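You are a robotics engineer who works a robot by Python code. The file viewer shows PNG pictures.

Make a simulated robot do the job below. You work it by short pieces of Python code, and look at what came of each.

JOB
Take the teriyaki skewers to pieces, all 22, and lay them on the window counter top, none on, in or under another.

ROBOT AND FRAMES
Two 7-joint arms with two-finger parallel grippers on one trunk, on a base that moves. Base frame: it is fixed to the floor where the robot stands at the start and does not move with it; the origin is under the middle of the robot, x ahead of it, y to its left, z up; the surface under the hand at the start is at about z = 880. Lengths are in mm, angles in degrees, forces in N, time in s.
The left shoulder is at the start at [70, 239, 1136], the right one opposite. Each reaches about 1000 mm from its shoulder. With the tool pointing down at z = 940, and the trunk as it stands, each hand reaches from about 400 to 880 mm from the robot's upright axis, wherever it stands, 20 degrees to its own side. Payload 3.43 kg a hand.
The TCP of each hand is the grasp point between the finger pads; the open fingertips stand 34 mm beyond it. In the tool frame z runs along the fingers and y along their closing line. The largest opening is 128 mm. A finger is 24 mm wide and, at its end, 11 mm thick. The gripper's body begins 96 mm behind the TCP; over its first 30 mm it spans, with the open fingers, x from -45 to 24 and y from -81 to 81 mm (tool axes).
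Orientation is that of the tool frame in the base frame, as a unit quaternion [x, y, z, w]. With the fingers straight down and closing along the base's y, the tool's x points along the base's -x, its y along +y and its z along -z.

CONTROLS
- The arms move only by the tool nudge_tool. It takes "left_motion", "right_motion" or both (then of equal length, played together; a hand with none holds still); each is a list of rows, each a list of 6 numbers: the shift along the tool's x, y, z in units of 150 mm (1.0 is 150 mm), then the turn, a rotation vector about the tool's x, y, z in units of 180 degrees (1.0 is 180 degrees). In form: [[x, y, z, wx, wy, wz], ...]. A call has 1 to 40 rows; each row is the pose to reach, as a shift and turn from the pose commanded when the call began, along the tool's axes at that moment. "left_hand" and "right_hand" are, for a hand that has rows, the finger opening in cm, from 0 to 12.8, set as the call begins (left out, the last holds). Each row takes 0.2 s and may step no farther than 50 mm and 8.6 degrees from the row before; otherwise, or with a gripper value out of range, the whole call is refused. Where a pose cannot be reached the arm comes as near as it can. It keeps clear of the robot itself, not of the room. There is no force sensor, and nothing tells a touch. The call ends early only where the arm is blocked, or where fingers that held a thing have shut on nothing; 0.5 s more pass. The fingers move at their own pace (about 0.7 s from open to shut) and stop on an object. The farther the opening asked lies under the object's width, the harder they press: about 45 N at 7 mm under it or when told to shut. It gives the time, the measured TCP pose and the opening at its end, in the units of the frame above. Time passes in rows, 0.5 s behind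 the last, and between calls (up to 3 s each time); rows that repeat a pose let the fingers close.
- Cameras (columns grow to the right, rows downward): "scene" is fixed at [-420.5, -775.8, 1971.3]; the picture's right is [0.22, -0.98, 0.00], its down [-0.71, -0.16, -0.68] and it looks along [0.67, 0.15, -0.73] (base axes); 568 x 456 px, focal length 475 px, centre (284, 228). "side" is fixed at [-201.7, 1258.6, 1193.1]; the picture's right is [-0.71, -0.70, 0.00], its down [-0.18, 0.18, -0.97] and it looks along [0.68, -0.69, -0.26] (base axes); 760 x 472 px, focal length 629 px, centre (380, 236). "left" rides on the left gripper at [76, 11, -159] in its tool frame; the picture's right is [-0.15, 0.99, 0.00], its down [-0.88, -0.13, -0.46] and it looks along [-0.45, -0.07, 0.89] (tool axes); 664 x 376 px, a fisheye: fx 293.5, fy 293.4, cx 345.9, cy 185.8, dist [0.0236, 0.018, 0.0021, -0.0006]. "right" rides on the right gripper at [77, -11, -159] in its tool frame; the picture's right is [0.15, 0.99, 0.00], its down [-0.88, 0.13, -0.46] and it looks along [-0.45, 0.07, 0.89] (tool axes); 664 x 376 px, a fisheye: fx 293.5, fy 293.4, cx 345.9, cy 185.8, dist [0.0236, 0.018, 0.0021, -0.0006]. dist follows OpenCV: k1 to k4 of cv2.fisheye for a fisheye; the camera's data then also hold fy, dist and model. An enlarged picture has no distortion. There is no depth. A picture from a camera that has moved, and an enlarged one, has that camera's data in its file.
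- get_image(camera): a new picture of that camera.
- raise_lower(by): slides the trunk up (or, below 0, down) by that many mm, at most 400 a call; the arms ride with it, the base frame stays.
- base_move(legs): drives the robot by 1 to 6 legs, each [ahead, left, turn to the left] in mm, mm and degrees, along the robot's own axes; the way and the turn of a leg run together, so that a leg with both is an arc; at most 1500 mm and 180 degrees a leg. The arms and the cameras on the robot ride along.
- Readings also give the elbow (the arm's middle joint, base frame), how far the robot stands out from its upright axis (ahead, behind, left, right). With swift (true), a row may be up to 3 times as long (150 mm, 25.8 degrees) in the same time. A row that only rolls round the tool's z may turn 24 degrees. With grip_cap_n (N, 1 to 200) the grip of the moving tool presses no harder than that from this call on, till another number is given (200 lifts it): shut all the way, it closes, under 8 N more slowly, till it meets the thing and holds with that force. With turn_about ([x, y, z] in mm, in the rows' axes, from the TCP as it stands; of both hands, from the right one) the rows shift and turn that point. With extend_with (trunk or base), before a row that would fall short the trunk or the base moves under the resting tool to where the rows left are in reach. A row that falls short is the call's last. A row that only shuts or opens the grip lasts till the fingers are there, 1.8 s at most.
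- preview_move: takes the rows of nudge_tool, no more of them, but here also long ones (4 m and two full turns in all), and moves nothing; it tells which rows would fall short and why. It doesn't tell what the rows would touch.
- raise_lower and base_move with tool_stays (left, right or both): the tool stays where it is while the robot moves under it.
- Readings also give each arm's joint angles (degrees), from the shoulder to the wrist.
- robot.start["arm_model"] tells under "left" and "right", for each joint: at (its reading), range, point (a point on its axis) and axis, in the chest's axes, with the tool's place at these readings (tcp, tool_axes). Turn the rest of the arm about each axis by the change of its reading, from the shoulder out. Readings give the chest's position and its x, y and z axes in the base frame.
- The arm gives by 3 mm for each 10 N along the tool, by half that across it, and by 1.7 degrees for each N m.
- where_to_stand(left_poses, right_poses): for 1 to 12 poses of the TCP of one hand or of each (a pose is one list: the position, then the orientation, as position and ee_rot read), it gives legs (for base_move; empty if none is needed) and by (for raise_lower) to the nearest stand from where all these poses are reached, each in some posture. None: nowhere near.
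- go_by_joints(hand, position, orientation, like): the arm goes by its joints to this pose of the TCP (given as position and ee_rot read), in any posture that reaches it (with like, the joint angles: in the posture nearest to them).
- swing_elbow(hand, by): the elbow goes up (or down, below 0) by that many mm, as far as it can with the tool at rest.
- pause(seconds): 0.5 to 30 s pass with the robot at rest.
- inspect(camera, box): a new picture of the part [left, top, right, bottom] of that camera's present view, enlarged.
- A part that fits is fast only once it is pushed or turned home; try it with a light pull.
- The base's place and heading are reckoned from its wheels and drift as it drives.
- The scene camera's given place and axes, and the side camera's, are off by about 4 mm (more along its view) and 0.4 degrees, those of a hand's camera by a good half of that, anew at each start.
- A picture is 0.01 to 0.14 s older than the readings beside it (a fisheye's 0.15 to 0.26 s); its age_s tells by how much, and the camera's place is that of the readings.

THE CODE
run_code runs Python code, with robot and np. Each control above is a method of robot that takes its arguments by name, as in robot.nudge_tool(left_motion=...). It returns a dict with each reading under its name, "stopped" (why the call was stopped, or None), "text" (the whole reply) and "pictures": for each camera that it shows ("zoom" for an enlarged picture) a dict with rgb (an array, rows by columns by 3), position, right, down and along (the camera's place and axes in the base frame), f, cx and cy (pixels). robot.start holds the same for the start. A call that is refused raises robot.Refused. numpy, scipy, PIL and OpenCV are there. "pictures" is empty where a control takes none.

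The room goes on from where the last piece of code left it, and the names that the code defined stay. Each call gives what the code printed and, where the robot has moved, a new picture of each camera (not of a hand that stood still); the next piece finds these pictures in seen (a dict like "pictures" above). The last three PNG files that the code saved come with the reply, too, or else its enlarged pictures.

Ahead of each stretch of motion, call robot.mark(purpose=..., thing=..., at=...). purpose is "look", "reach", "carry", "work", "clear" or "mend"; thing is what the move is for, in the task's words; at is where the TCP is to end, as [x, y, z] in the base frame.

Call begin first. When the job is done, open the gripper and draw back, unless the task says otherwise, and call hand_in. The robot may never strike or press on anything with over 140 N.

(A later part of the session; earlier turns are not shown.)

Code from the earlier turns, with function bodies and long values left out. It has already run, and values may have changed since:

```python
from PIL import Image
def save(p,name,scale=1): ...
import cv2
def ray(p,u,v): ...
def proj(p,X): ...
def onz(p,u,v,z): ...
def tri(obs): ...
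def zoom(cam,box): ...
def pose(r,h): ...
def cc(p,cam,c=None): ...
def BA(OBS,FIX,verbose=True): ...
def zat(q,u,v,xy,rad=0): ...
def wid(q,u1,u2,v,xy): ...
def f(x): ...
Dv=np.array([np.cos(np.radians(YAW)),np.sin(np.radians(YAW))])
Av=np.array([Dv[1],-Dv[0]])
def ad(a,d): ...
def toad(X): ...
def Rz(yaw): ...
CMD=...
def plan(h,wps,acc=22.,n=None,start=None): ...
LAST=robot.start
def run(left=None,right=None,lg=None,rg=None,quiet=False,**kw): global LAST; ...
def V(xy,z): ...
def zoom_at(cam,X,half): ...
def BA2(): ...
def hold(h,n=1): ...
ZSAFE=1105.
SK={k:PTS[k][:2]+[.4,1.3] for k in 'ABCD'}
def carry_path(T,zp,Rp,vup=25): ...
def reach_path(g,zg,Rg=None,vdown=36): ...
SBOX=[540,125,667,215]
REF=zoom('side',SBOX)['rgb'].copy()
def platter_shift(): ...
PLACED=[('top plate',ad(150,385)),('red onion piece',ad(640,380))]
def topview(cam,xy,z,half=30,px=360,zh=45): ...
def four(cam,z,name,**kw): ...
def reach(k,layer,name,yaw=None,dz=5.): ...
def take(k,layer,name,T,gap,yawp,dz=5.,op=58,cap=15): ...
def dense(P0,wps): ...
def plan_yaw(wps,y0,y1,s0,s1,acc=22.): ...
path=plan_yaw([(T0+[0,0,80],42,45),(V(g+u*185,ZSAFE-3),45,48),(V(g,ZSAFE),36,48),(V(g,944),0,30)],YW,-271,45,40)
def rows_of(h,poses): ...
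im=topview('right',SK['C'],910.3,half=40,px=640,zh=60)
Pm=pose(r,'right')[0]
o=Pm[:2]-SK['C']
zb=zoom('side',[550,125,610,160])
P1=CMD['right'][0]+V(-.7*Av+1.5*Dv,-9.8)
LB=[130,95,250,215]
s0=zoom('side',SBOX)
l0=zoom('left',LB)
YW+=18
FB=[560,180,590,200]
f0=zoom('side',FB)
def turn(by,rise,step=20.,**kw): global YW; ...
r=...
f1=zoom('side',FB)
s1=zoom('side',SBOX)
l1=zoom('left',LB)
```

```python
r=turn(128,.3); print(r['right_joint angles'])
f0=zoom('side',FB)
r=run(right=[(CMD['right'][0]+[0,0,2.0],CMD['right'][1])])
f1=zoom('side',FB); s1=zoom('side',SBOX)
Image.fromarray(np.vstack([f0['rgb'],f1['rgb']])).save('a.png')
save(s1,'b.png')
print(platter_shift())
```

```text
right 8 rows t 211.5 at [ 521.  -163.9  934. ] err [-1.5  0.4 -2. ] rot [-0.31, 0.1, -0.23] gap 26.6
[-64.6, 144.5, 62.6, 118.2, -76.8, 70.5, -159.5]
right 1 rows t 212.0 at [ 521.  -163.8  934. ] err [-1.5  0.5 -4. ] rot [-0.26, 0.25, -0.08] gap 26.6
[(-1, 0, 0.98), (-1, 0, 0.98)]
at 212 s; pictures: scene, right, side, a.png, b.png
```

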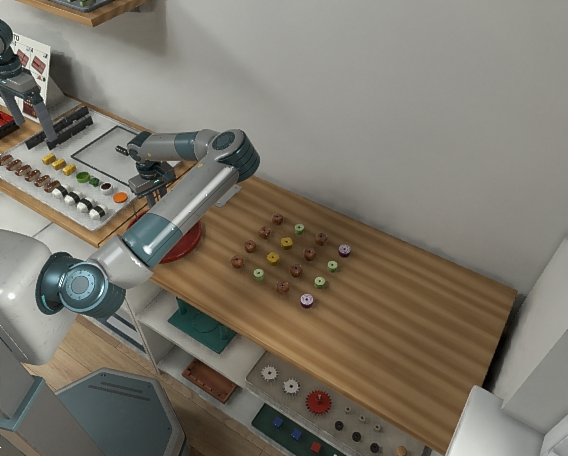

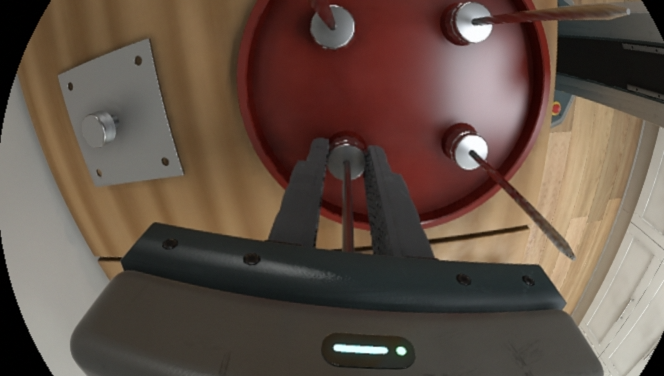

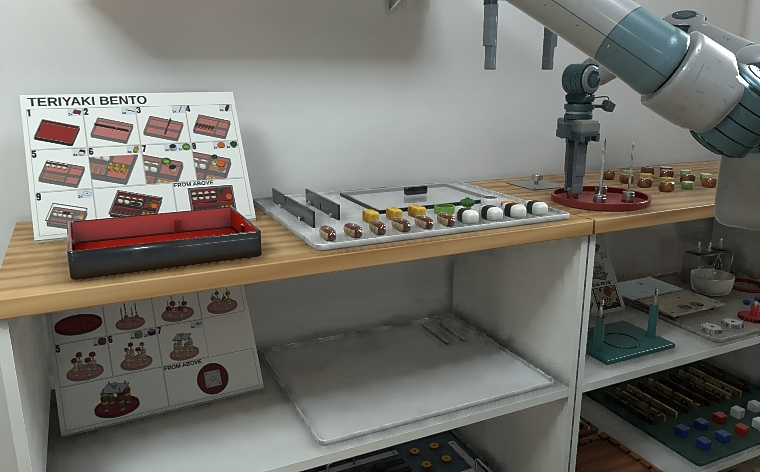

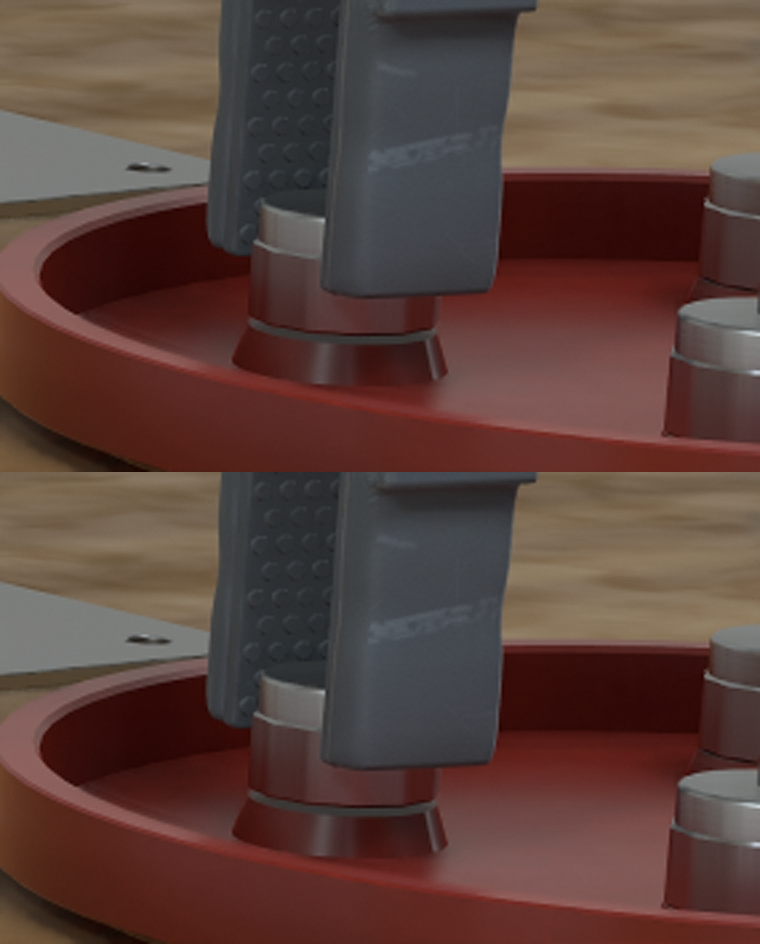

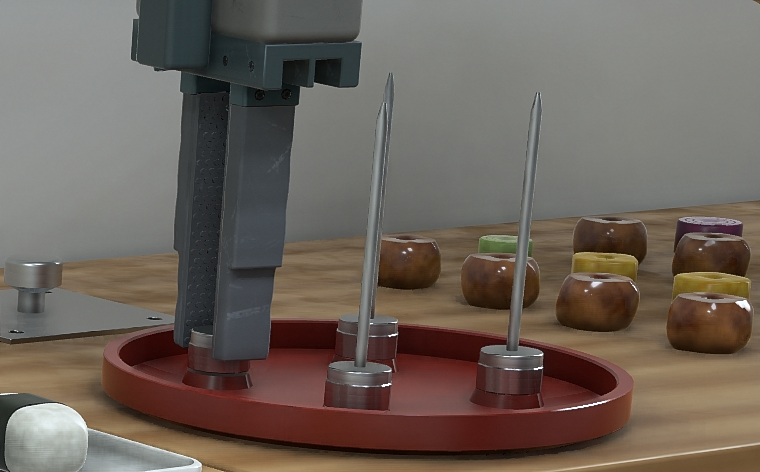

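```python
def rewind(by,dz,op=40,dxy=(0,0)):
    global YW
    n=int(np.ceil(abs(by)/23.5))+1; w=np.r_[0,.5,np.ones(n-2),.5]; w=np.cumsum(w)/w.sum(); P0=CMD['right'][0].copy()
    r=run(right=[(P0+V(dxy,dz)*t,Rz(YW-by*t)) for t in w],rg=op); YW-=by
    return r
r=rewind(320,-1.8); print(r['right_joint angles'])
r=run(right=hold('right'),rg=0,grip_cap_n=40)
assert 24<r['right_finger_gap']<30
f0=zoom('side',FB)
r=turn(120,3.2)
f1=zoom('side',FB); s1=zoom('side',SBOX)
Image.fromarray(np.vstack([f0['rgb'],f1['rgb']])).save('a.png')
save(s1,'b.png')
print(platter_shift())
```

```text
right 16 rows t 216.0 at [ 523.3 -163.6  935.2] err [ 0.8  0.7 -1. ] rot [0.0, 0.0, -0.06] gap 40.4
[-60.1, 146.5, 56.3, 118.1, -74.4, 65.1, 158.9]
right 1 rows t 216.7 at [ 521.  -164.6  935. ] err [-1.5 -0.3 -1.2] rot [0.07, 0.25, -0.06] gap 26.8
right 7 rows t 218.7 at [ 521.  -164.7  935.5] err [-1.5 -0.4 -3.9] rot [-0.39, 0.48, -0.09] gap 26.8
[(-3, 0, 0.97), (-3, 0, 0.99)]
at 219 s; pictures: scene, right, side, a.png, b.png
```

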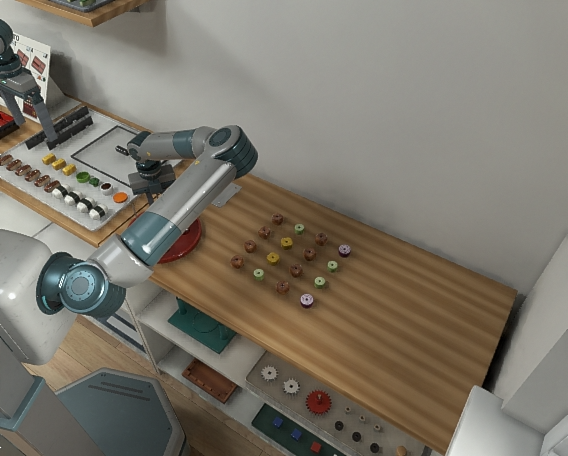

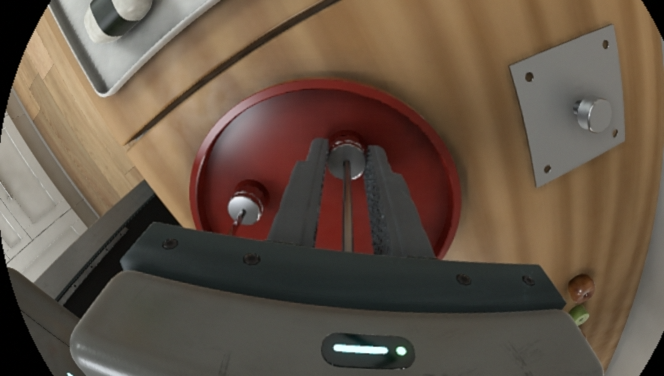

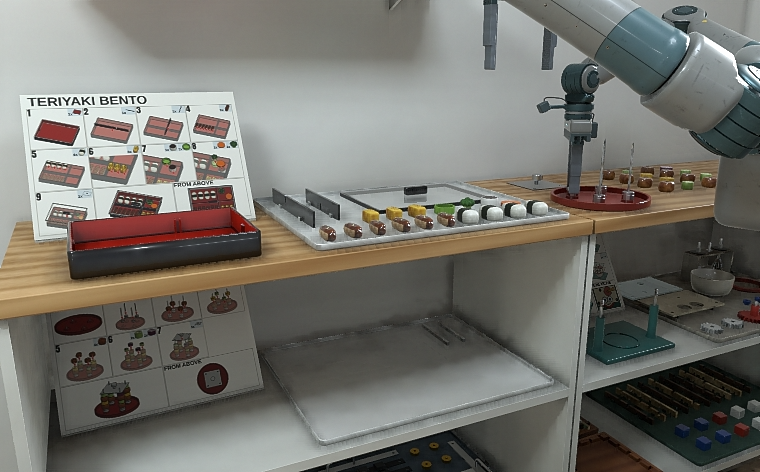

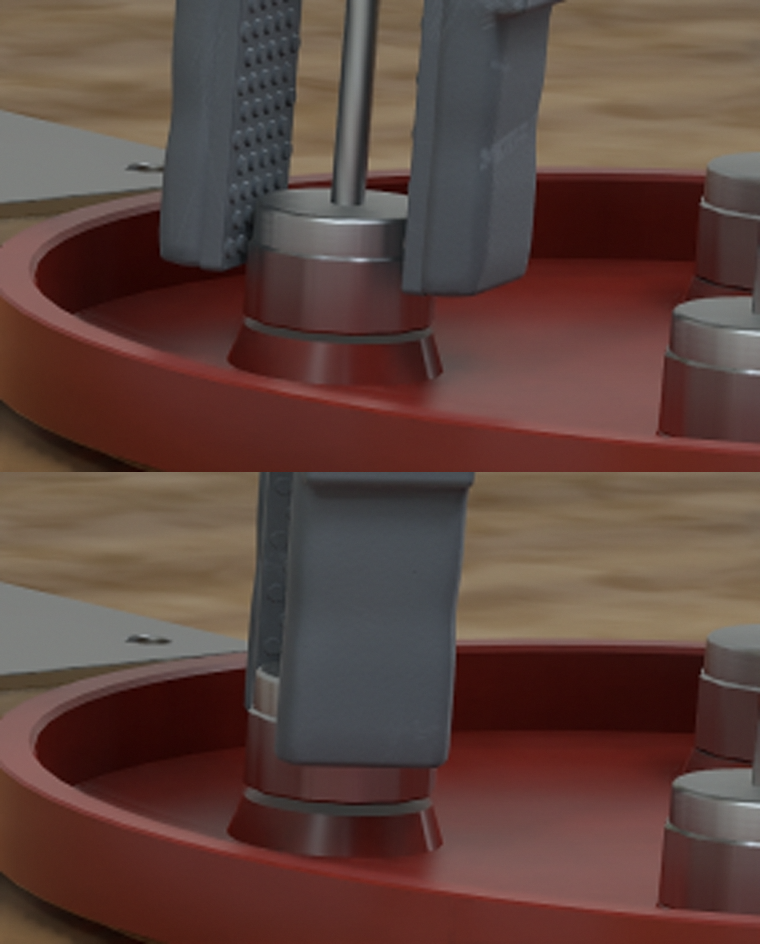

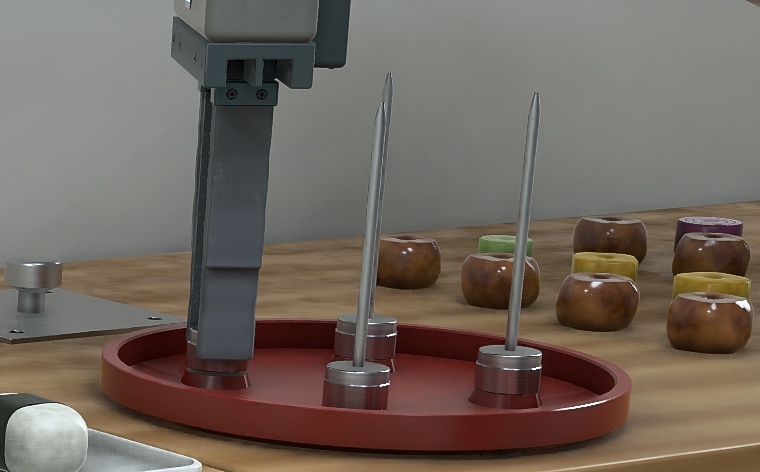

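```python
r=turn(108,.4); f0=zoom('side',FB)
if r['right_position'][2]-CMD['right'][0][2]<-2.8:
    r=turn(97,.35)
print(YW,r['right_joint angles'])
f1=zoom('side',FB); s1=zoom('side',SBOX)
Image.fromarray(np.vstack([f0['rgb'],f1['rgb']])).save('a.png')
save(s1,'b.png')
print(platter_shift())
```

```text
right 7 rows t 220.6 at [ 522.4 -164.4  935.8] err [-0.1 -0.1 -4. ] rot [-0.14, 0.29, -0.09] gap 26.8
right 6 rows t 222.3 at [ 522.4 -164.   936.3] err [-0.1  0.3 -3.9] rot [-0.23, 0.4, 0.0] gap 26.8
60.0 [-65.0, 144.4, 63.4, 118.1, -76.8, 71.2, -164.5]
[(-3, 0, 0.97), (-3, 0, 0.99)]
at 222 s; pictures: scene, right, side, a.png, b.png
```

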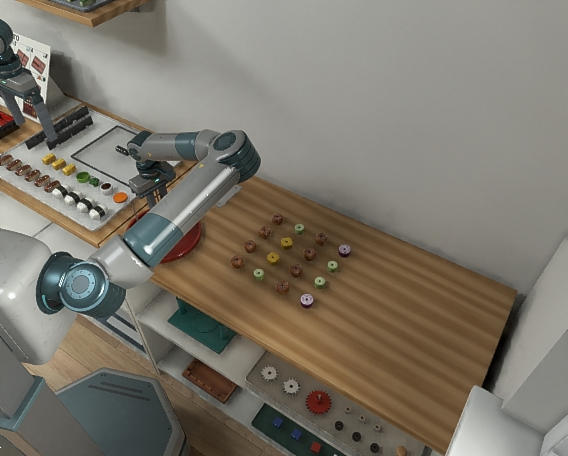

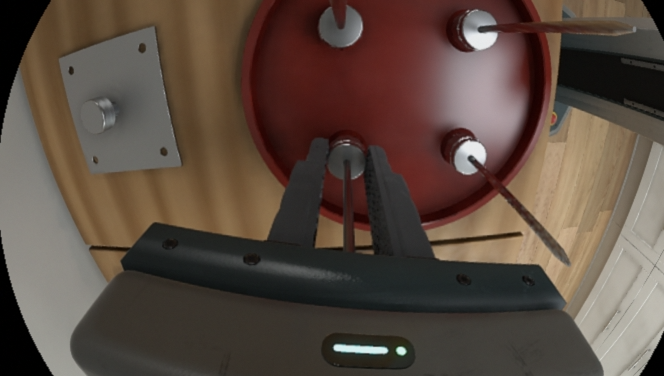

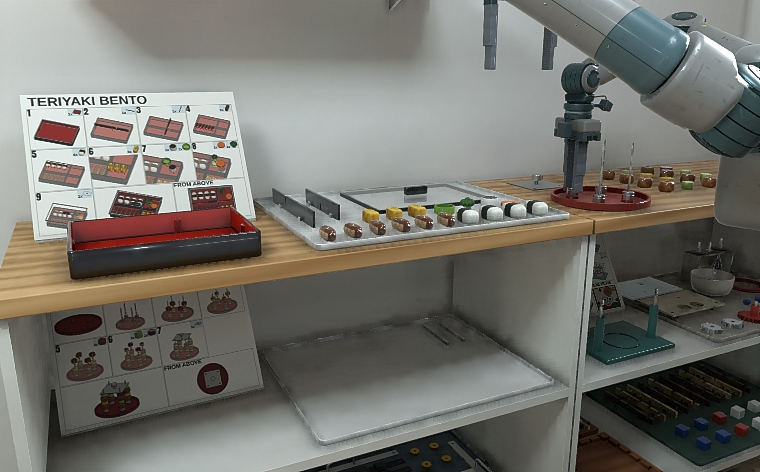

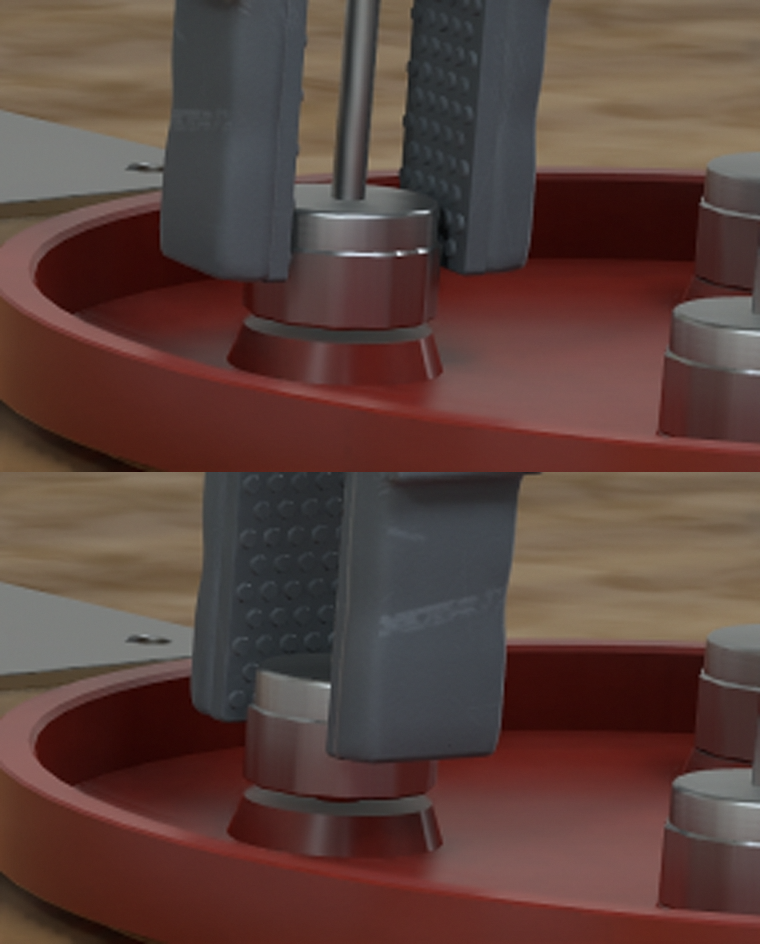

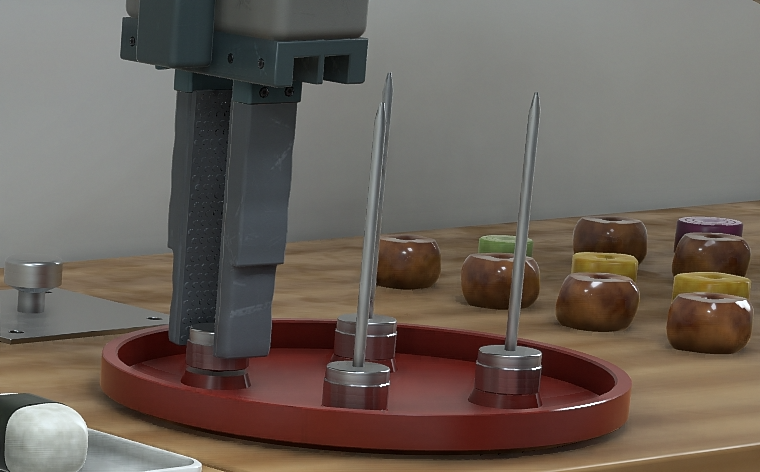

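```python
TOT=651
r=rewind(325,-3.0,dxy=(-.4,0)); print(r['right_joint angles'])
r=run(right=hold('right'),rg=0,grip_cap_n=40)
assert 24<r['right_finger_gap']<30
z0=r['right_position'][2]; done=0
for by,rise in ((110,3.3),(110,.4),(105,.4)):
    r=turn(by,rise); done+=by
    up=r['right_position'][2]-z0-done/360*1.35; print(TOT+done,'beyond thread',up)
    if up>1.2: break
TOT+=done
f1=zoom('side',FB); s1=zoom('side',SBOX)
print(platter_shift(),YW)
save(f1,'a.png'); save(s1,'b.png')
```

```text
right 16 rows t 226.4 at [ 521.8 -163.2  936.7] err [-0.3  1.1 -0.5] rot [0.15, 0.17, -0.22] gap 40.1
[-59.6, 146.8, 55.9, 118.2, -73.7, 64.8, 158.9]
right 1 rows t 227.1 at [ 521.9 -163.6  937. ] err [-0.2  0.7 -0.2] rot [0.15, 0.33, 0.11] gap 27.2
right 7 rows t 229.1 at [ 521.  -165.5  937. ] err [-1.1 -1.2 -3.5] rot [-0.46, 0.49, 0.07] gap 27.1
761 beyond thread -0.41250000000000003
right 7 rows t 231.1 at [ 523.4 -164.7  936.6] err [ 1.3 -0.4 -4.2] rot [-0.06, 0.15, 0.23] gap 27.1
871 beyond thread -1.2249999999999774
right 7 rows t 233.0 at [ 521.5 -163.3  937.1] err [-0.6  1.  -4.1] rot [-0.2, -0.11, 0.16] gap 27.1
976 beyond thread -1.1187499999999773
[(-3, 0, 0.97), (-3, 0, 0.99)] 60.0
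at 233 s; pictures: scene, side, a.png, b.png
```

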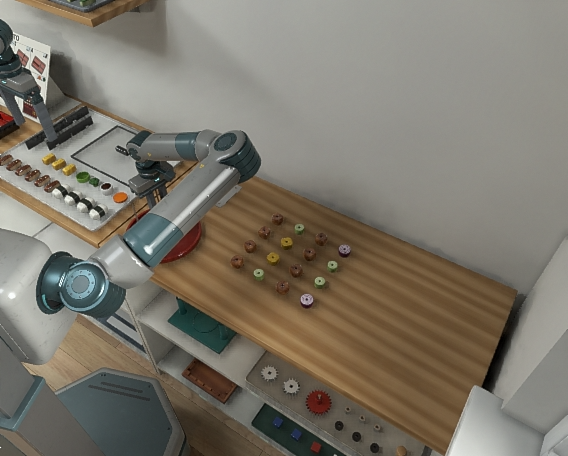

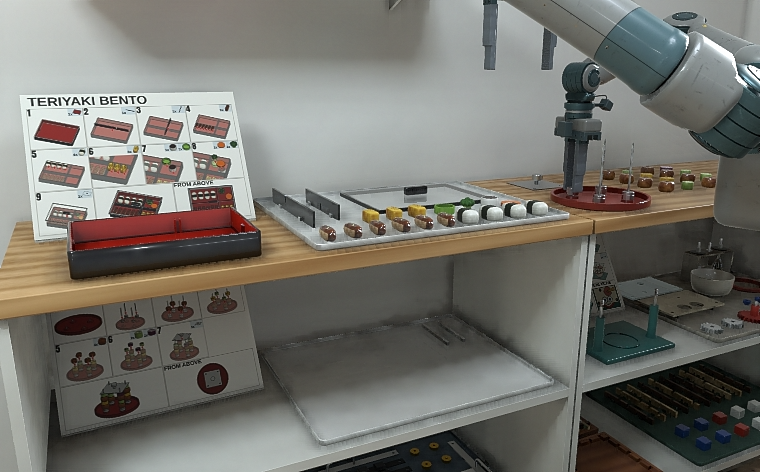

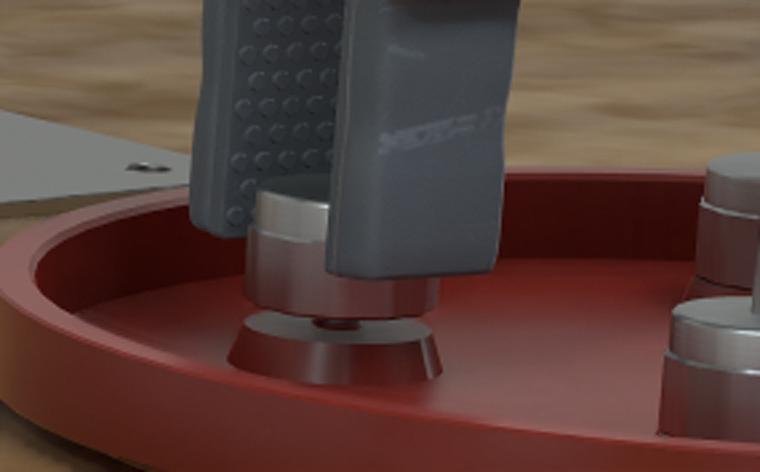

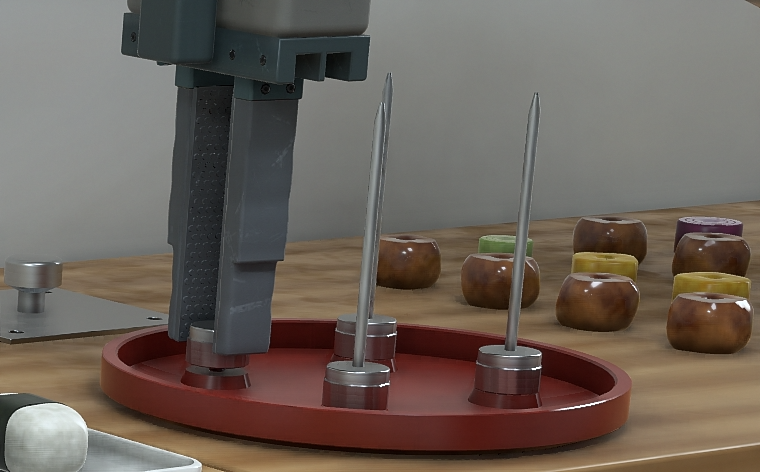

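```python
r=rewind(325,-2.9); print(r['right_joint angles'])
r=run(right=hold('right'),rg=0,grip_cap_n=40)
assert 24<r['right_finger_gap']<30
fs=[zoom('side',FB)]
z0=r['right_position'][2]; done=0
for by,rise in ((160,3.6),(165,.7)):
    r=turn(by,rise); done+=by; fs.append(zoom('side',FB))
    up=r['right_position'][2]-z0-done/360*1.5; print(TOT+done,'beyond thread',up)
    if up>1.2: break
TOT+=done
s1=zoom('side',SBOX)
print(platter_shift(),YW)
Image.fromarray(np.hstack([f['rgb'][150:420,190:490] for f in fs])).save('a.png'); save(s1,'b.png')
```

```text
right 16 rows t 237.0 at [ 522.7 -164.4  937.4] err [ 0.6 -0.1 -1. ] rot [0.16, 0.01, 0.11] gap 40.3
[-59.6, 146.5, 56.2, 118.2, -73.9, 65.1, 158.7]
right 1 rows t 237.6 at [ 522.3 -164.6  937.5] err [ 0.2 -0.3 -0.9] rot [0.08, 0.08, 0.11] gap 26.6
right 9 rows t 239.9 at [ 521.8 -162.8  937.8] err [-0.3  1.5 -4.2] rot [-0.05, 0.25, -0.11] gap 26.5
1136 beyond thread -0.3666666666667121
right 10 rows t 242.4 at [ 521.2 -165.1  939.5] err [-0.9 -0.8 -3.2] rot [-0.39, 0.44, 0.26] gap 26.5
1301 beyond thread 0.6458333333333333
[(-3, 0, 0.98), (-3, 0, 0.99)] 60.0
at 242 s; pictures: scene, side, a.png, b.png
```

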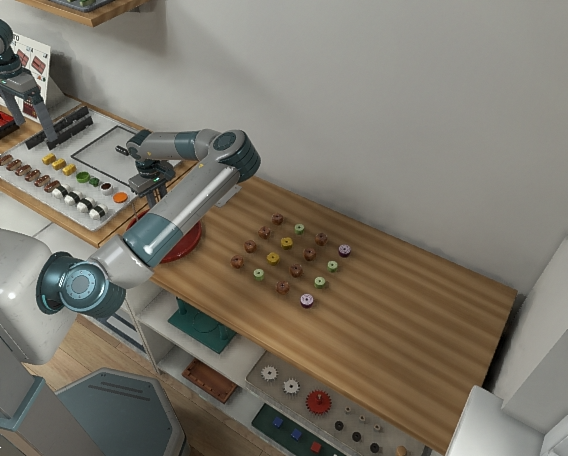

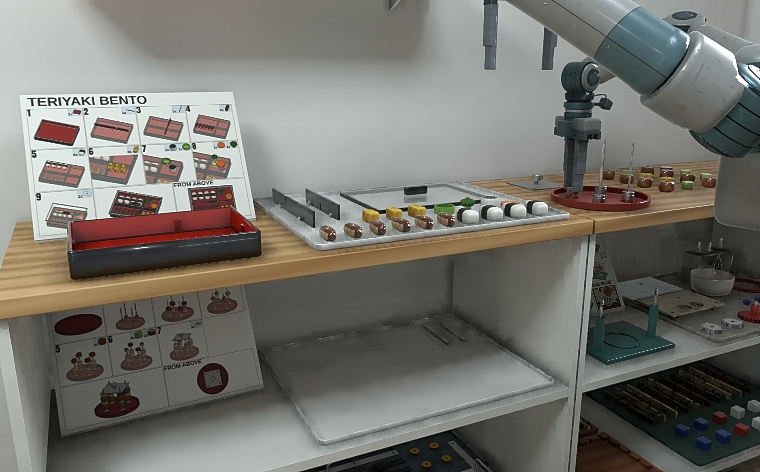

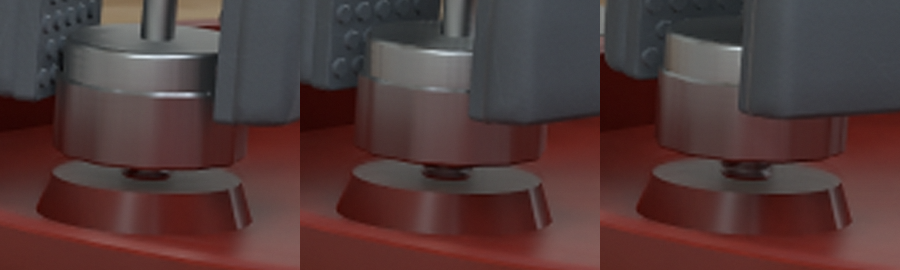

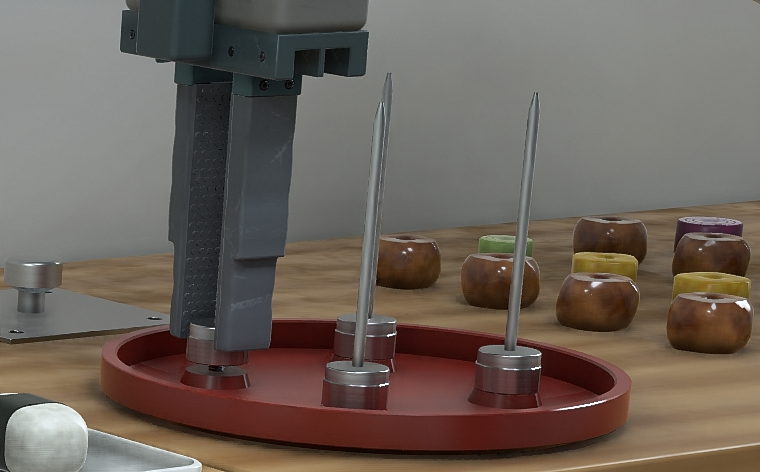

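```python
def foot_bottom(im,c0=268,c1=296,r0=255,r1=318):
    g=im['rgb'][r0:r1,c0:c1].astype(float).mean(1); return g
r=rewind(325,-2.9); print(r['right_joint angles'])
r=run(right=hold('right'),rg=0,grip_cap_n=40)
assert 24<r['right_finger_gap']<30
fs=[zoom('side',FB)]
z0=r['right_position'][2]; done=0
for by,rise in ((160,3.6),(165,.7)):
    r=turn(by,rise); done+=by; fs.append(zoom('side',FB))
    up=r['right_position'][2]-z0-done/360*1.5; print(TOT+done,'beyond thread',up)
    if up>1.2 or r['right_position'][2]-CMD['right'][0][2]>-2.5: break
TOT+=done
s1=zoom('side',SBOX)
print(platter_shift(),YW)
Image.fromarray(np.hstack([f['rgb'][130:420,190:490] for f in fs])).save('a.png'); save(s1,'b.png')
```

```text
right 16 rows t 246.4 at [ 521.4 -165.4  939. ] err [-0.7 -1.1 -0.8] rot [0.08, 0.08, -0.22] gap 39.7
[-59.2, 146.6, 55.8, 118.1, -73.5, 64.9, 158.6]
right 1 rows t 247.4 at [ 522.6 -164.6  937.4] err [ 0.5 -0.3 -2.4] rot [-0.01, 0.16, -0.22] gap 26.3
right 9 rows t 249.7 at [ 523.1 -163.9  942.7] err [ 1.   0.4 -0.7] rot [-0.11, -0.23, 0.05] gap 26.3
1461 beyond thread 4.633333333333401
[(-3, 0, 0.98), (-3, 0, 0.99)] -105.0
at 250 s; pictures: scene, right, side, a.png, b.png
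```

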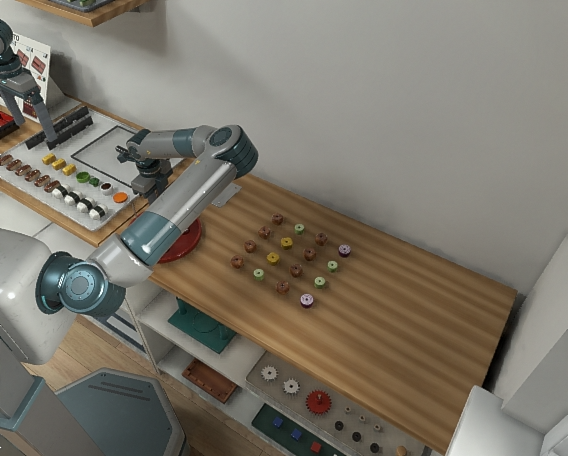

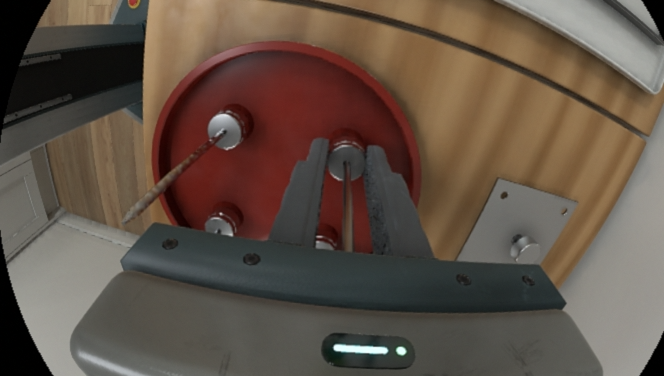

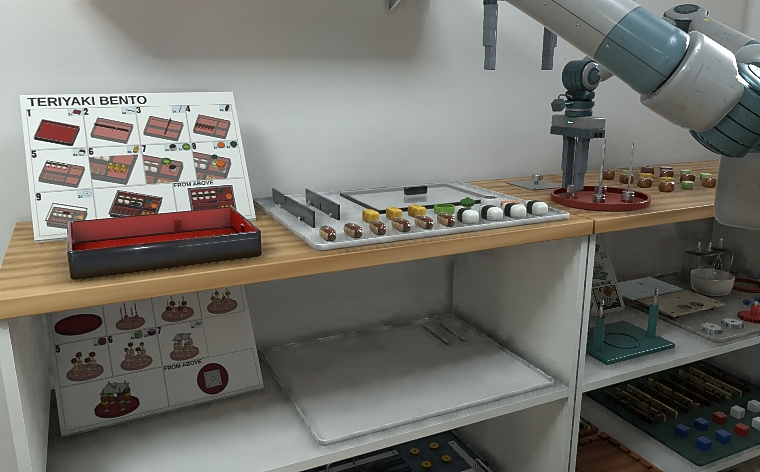

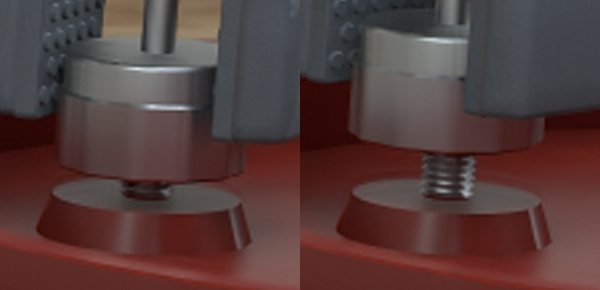

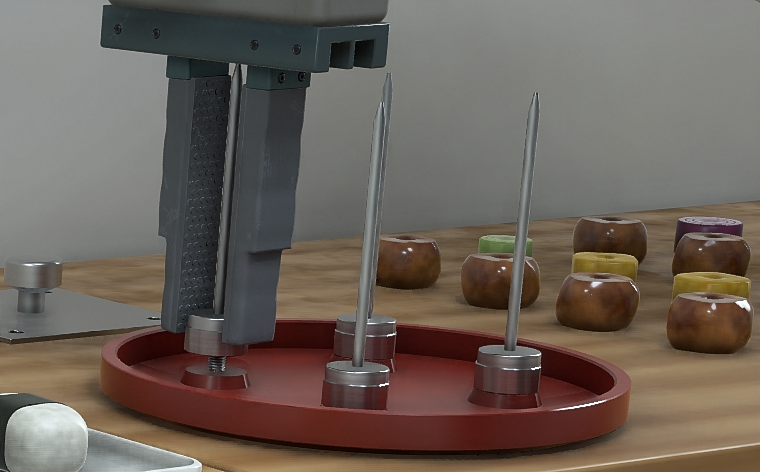

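```python
def carry_skewer(T,zp,y1=-201):
    global YW
    P0=CMD['right'][0].copy()
    robot.mark(purpose='carry',thing='skewer',at=V(T,zp).tolist())
    p=plan_yaw([(P0+[0,0,10],0,12),(V(P0,ZSAFE+5),32,42),(V(T,ZSAFE),45,48),(V(T,zp+8),0,40),(V(T,zp),0,10)],YW,y1,25,70)
    r=run(right=p); YW=y1; print(r['right_joint angles']); return r
T=ad(315,395)
r=carry_skewer(T,920.2)
zb=zoom_at('side',V(T,950),64); save(zb,'a.png')
zb=zoom_at('scene',V(T,900),40); save(zb,'b.png')
```

```text
right 18 rows t 253.8 at [ 640.3 -445.3  921. ] err [-1.1  0.3  0.8] rot [0.02, 0.11, 0.27] gap 26.3
[-58.1, 131.5, 40.0, 86.6, -66.4, 68.1, 45.1]
at 254 s; pictures: scene, right, side, a.png, b.png
```

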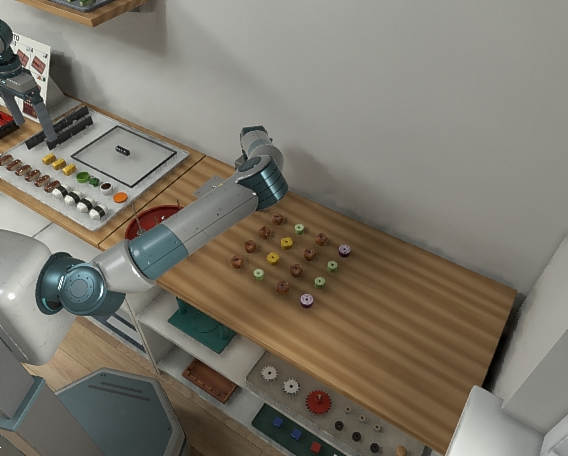

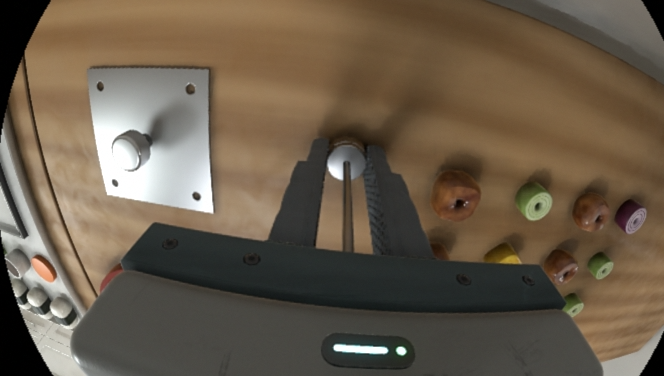

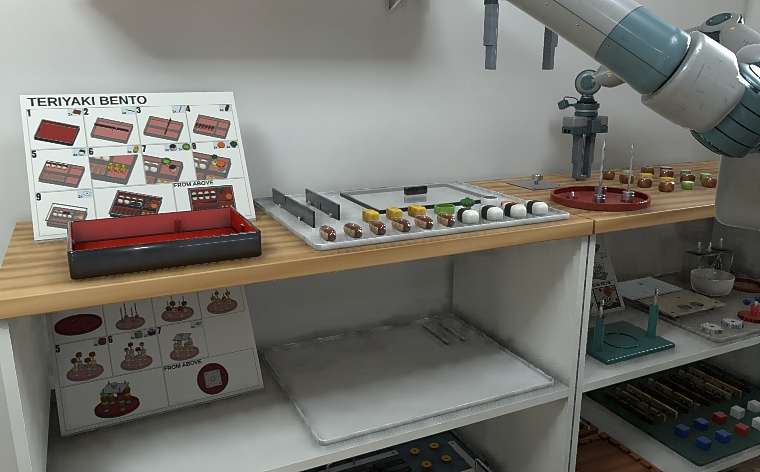

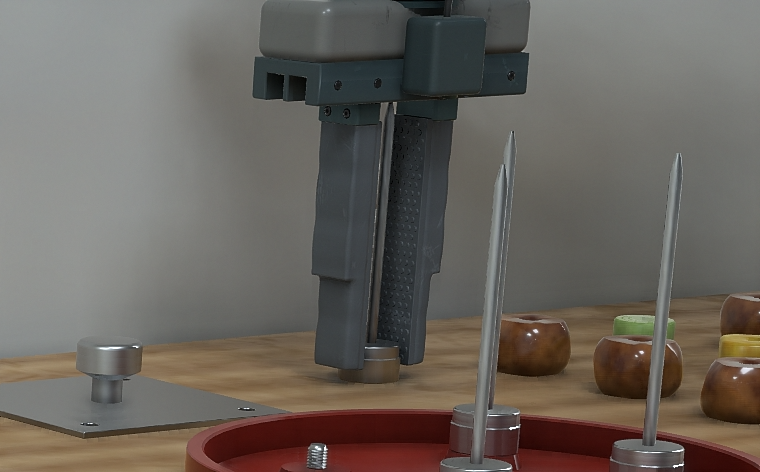

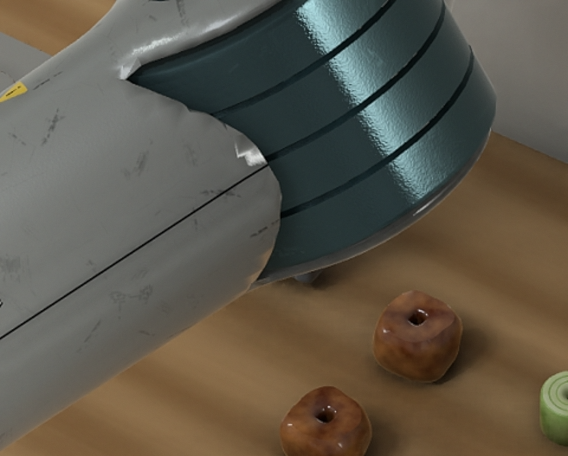

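```python
for k in 'ABD': SK[k]+=[1.0,0]
def release_skewer(T):
    robot.mark(purpose='clear',thing='skewer',at=V(T,ZSAFE).tolist())
    run(right=hold('right'),rg=48); PLACED.append(('skewer',T))
def reach_skewer(k,y1=-265,off=(-.6,-.2),z=935.8):
    global YW
    P0=CMD['right'][0].copy(); g=SK[k]-np.array(off)
    robot.mark(purpose='reach',thing='skewer',at=V(SK[k],935).tolist())
    p=plan_yaw([(V(P0,ZSAFE),40,42),(V(g,ZSAFE),36,48),(V(g,z+10),0,36),(V(g,z),0,10)],YW,y1,60,60)
    r=run(right=p); YW=y1; print(r['right_joint angles']); return r
def look_foot(k):
    im=topview('right',SK[k],910.3,half=40,px=640,zh=60)
    o=pose(LAST,'right')[0][:2]-SK[k]; cv2.drawMarker(im,(int(320+8*o@Av),int(320-8*o@Dv)),(255,160,0),cv2.MARKER_TILTED_CROSS,14,1)
    cv2.circle(im,(int(320+8*o@Av),int(320-8*o@Dv)),104,(255,160,0),1)
    Image.fromarray(im).save('a.png'); save(zoom('side',SBOX),'b.png')
release_skewer(T)
reach_skewer('D'); look_foot('D')
```

```text
right 1 rows t 254.4 at [ 642.6 -444.   918.7] err [ 1.2  1.6 -1.5] rot [-0.02, -0.11, 0.27] gap 47.5
right 17 rows t 258.2 at [ 490.  -247.6  934. ] err [-0.6  0.2 -1.8] rot [0.08, 0.08, -0.06] gap 47.5
[-47.6, 140.3, 39.0, 125.4, -72.9, 56.7, 151.2]
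at 258 s; pictures: scene, right, side, a.png, b.png
```

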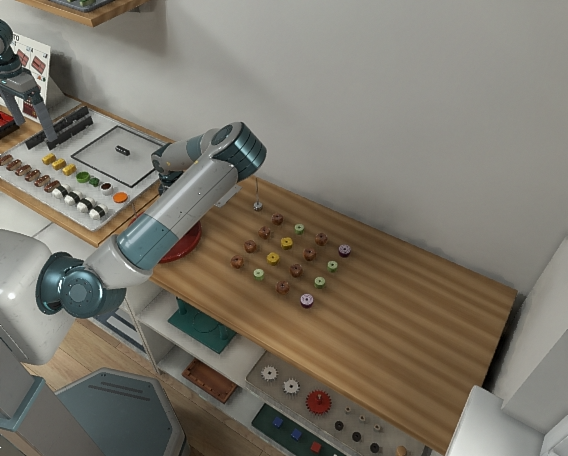

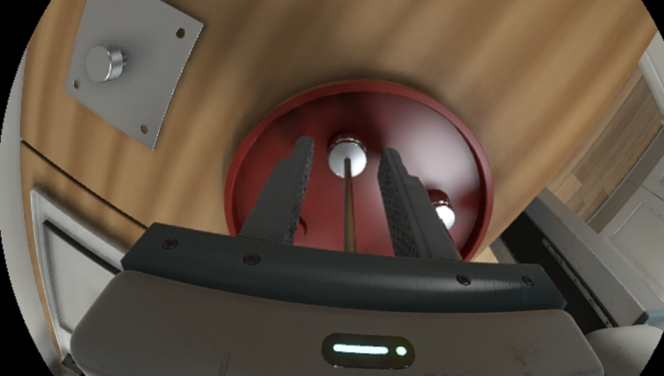

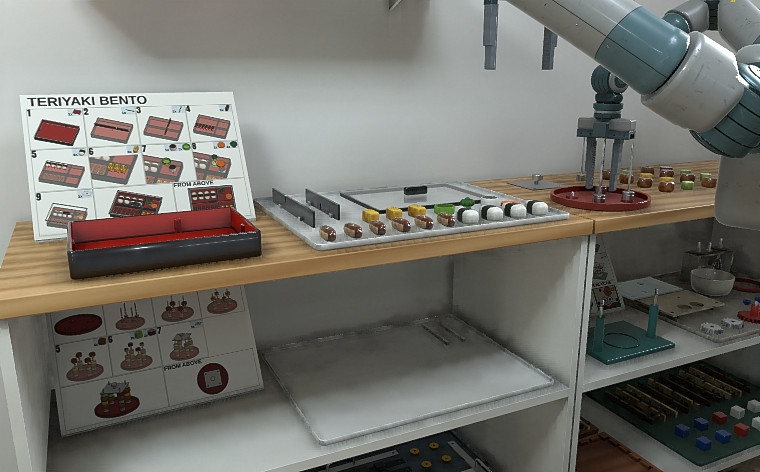

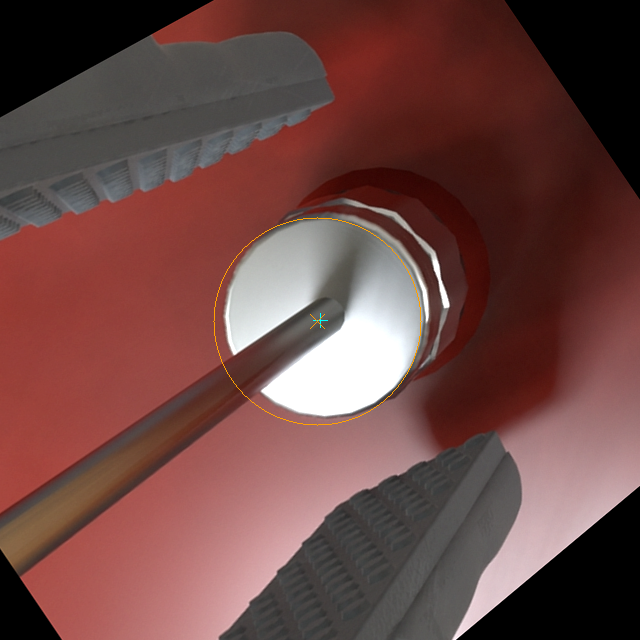

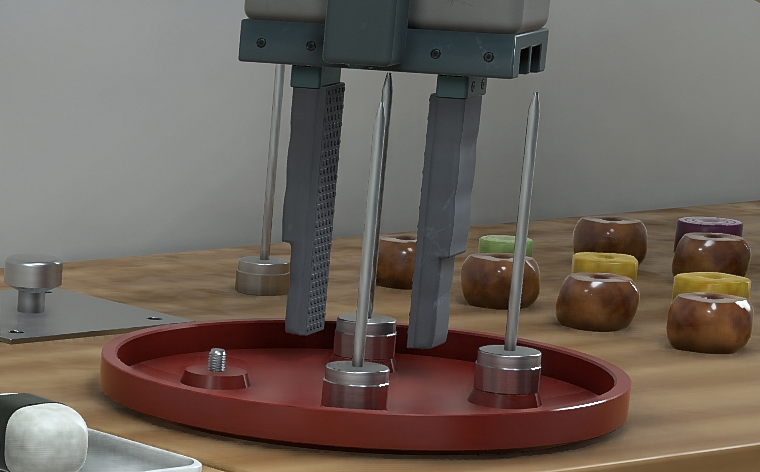

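```python
def check_platter(tol=7):
    s=platter_shift(); print('   platter',s); assert max(abs(s[0][0]),abs(s[1][0]),abs(s[0][1])*2)<=tol
def unscrew(lo,hi,total=1470):
    global REF
    REF=zoom('side',SBOX)['rgb'].copy()
    r=run(right=hold('right'),rg=0,grip_cap_n=40); assert 24<r['right_finger_gap']<30
    robot.mark(purpose='work',thing='skewer',at=(CMD['right'][0]+[0,0,9]).tolist())
    y0=YW; turn(24,.1,step=12); check_platter()
    r=turn(hi-YW,(hi-YW)/240,step=23); tot=hi-y0; check_platter(); print('   ',r['right_joint angles'])
    while tot<total:
        r=rewind(YW-lo,0,op=38)
        r=run(right=hold('right'),rg=0,grip_cap_n=40); assert 24<r['right_finger_gap']<30
        by=min(hi-lo,total-tot); tot+=by
        r=turn(by,by/240+(3.2 if tot>=total else 0),step=23); check_platter()
    return r
r=unscrew(-272,50)
save(zoom_at('side',V(SK['D'],900),18),'a.png'); save(zoom('side',SBOX),'b.png'); save(zoom_at('scene',V(SK['D'],900),20),'c.png')
print(YW)
```

```text
right 1 rows t 259.5 at [ 489.8 -248.3  933.6] err [-0.8 -0.5 -2.2] rot [0.15, 0.33, -0.06] gap 27.2
right 3 rows t 260.5 at [ 489.8 -248.2  933.7] err [-0.8 -0.4 -2.2] rot [0.02, 0.26, -0.34] gap 27.2
   platter [(0, 0, 0.99), (-1, 0, 0.99)]
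right 14 rows t 263.7 at [ 489.5 -248.4  934.7] err [-1.1 -0.6 -2.4] rot [-0.35, 0.21, -0.1] gap 27.2
   platter [(0, 0, 0.99), (-1, 0, 0.99)]
    [-58.1, 133.4, 54.7, 125.2, -78.1, 69.6, -160.2]
right 16 rows t 267.8 at [ 492.6 -248.4  936.1] err [ 2.  -0.6 -1. ] rot [0.08, -0.08, -0.11] gap 38.0
right 1 rows t 268.8 at [ 490.1 -247.8  936.4] err [-0.5 -0.  -0.7] rot [0.09, 0.24, -0.11] gap 26.8
right 15 rows t 272.4 at [ 490.2 -248.   937.4] err [-0.4 -0.2 -1.1] rot [0.06, 0.15, -0.1] gap 26.8
   platter [(-1, 0, 0.99), (-2, 0, 0.99)]
right 16 rows t 276.4 at [ 490.4 -249.1  938.3] err [-0.2 -1.3 -0.2] rot [0.16, -0.0, -0.11] gap 38.1
right 1 rows t 277.4 at [ 489.3 -248.9  937.9] err [-1.3 -1.1 -0.6] rot [0.08, 0.08, -0.11] gap 26.3
right 15 rows t 280.9 at [ 490.5 -249.1  937.6] err [-0.1 -1.3 -2.2] rot [0.06, 0.15, -0.2] gap 26.3
   platter [(-1, 0, 0.99), (-2, 0, 0.98)]
right 16 rows t 284.9 at [ 489.8 -246.5  938. ] err [-0.8  1.3 -1.8] rot [0.09, 0.24, 0.06] gap 38.1
right 1 rows t 286.1 at [ 490.2 -246.6  938.2] err [-0.4  1.2 -1.6] rot [0.08, 0.08, -0.11] gap 26.8
right 15 rows t 289.6 at [ 492.  -248.7  940. ] err [ 1.4 -0.9 -1.1] rot [0.15, -0.06, 0.05] gap 26.8
   platter [(-1, 0, 0.99), (-3, 0, 0.98)]
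right 16 rows t 293.8 at [ 491.  -249.   939.4] err [ 0.4 -1.2 -1.7] rot [0.25, 0.24, -0.11] gap 37.5
right 1 rows t 295.1 at [ 490.6 -249.1  939.4] err [-0.  -1.3 -1.7] rot [0.09, 0.24, -0.11] gap 27.1
right 10 rows t 297.5 at [ 490.  -247.8  941.6] err [-0.6 -0.  -3.5] rot [0.09, -0.08, 0.06] gap 27.1
   platter [(-1, 0, 0.99), (-2, 0, 0.98)]
-83
at 298 s; pictures: scene, right, side, a.png, b.png, c.png
```

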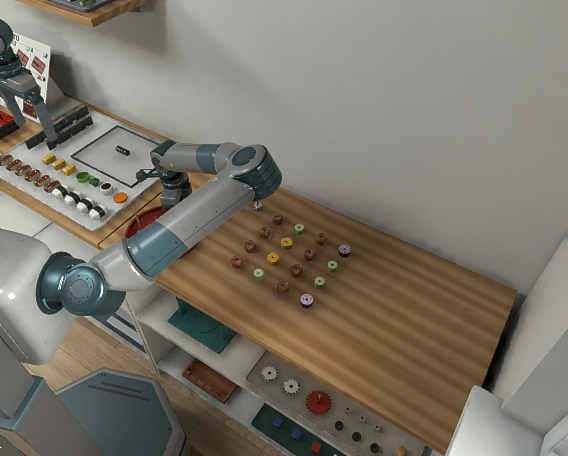

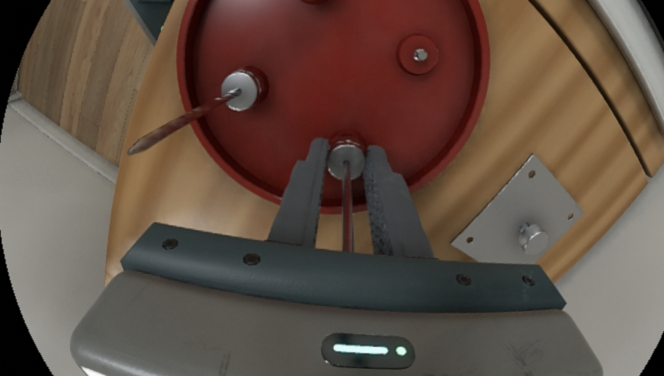

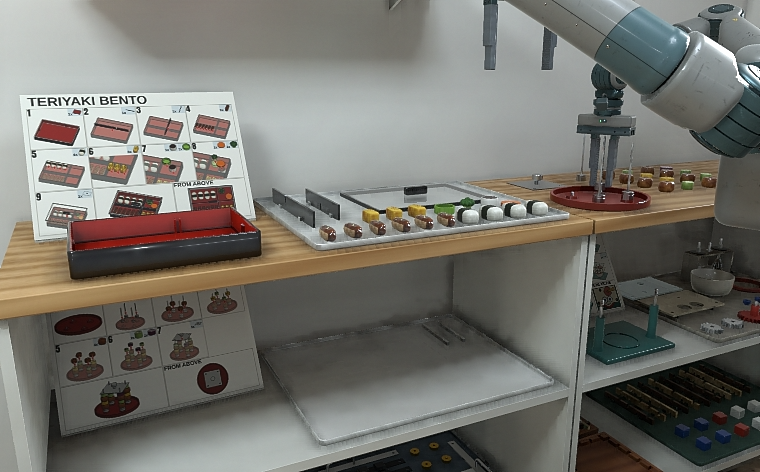

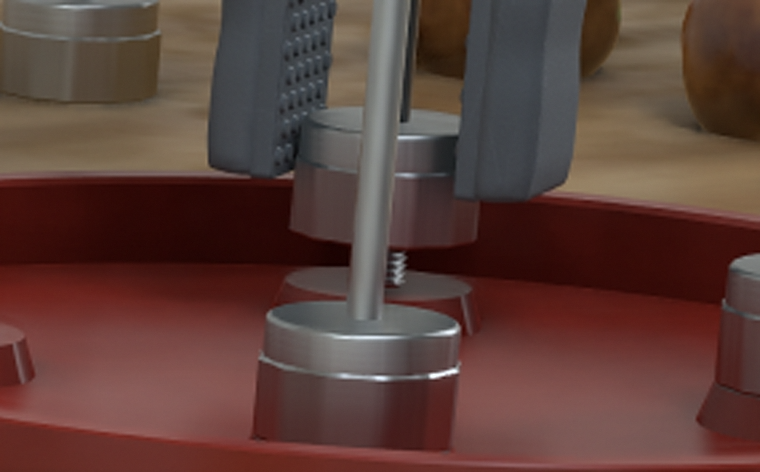

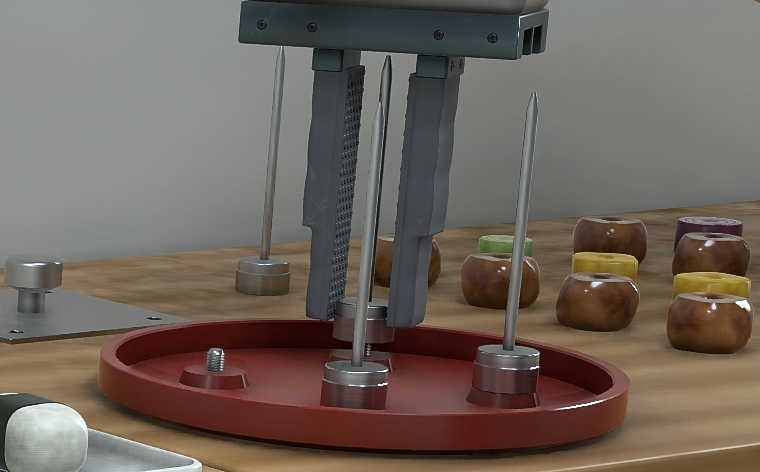

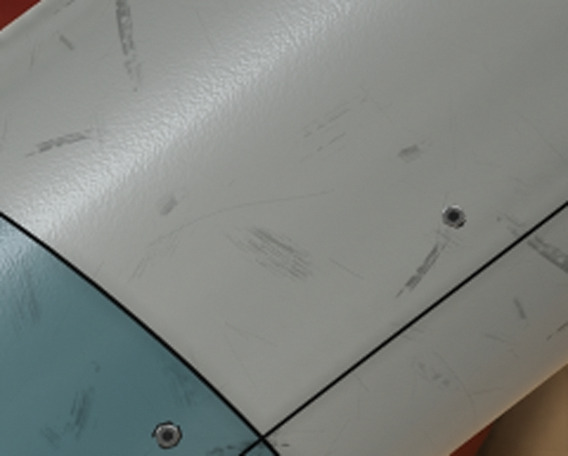

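```python
def lift_off():
    r=turn(14,9,step=8)
    s=platter_shift(); print('   platter',s); e=r['right_position'][2]-CMD['right'][0][2]
    assert e>-3.6 and abs(s[0][1])<=1 and abs(s[1][1])<=1 and min(s[0][2],s[1][2])>.9
lift_off()
T=ad(315,305)
r=carry_skewer(T,920.3)
zb=zoom('side',SBOX); save(zb,'a.png')
zb=zoom_at('left',V(T,900),25); save(zb,'b.png')
```

```text
right 3 rows t 298.6 at [ 490.8 -247.   951.6] err [ 0.2  0.8 -2.5] rot [0.25, -0.04, -0.22] gap 27.1
   platter [(-1, 0, 0.99), (-2, 0, 0.98)]
right 21 rows t 303.1 at [ 557.6 -415.5  923.1] err [ 0.2 -2.1  2.8] rot [-0.25, -0.07, 0.02] gap 27.1
[-45.2, 129.5, 27.4, 106.6, -68.6, 60.5, 56.2]
at 303 s; pictures: scene, right, side, a.png, b.png
```

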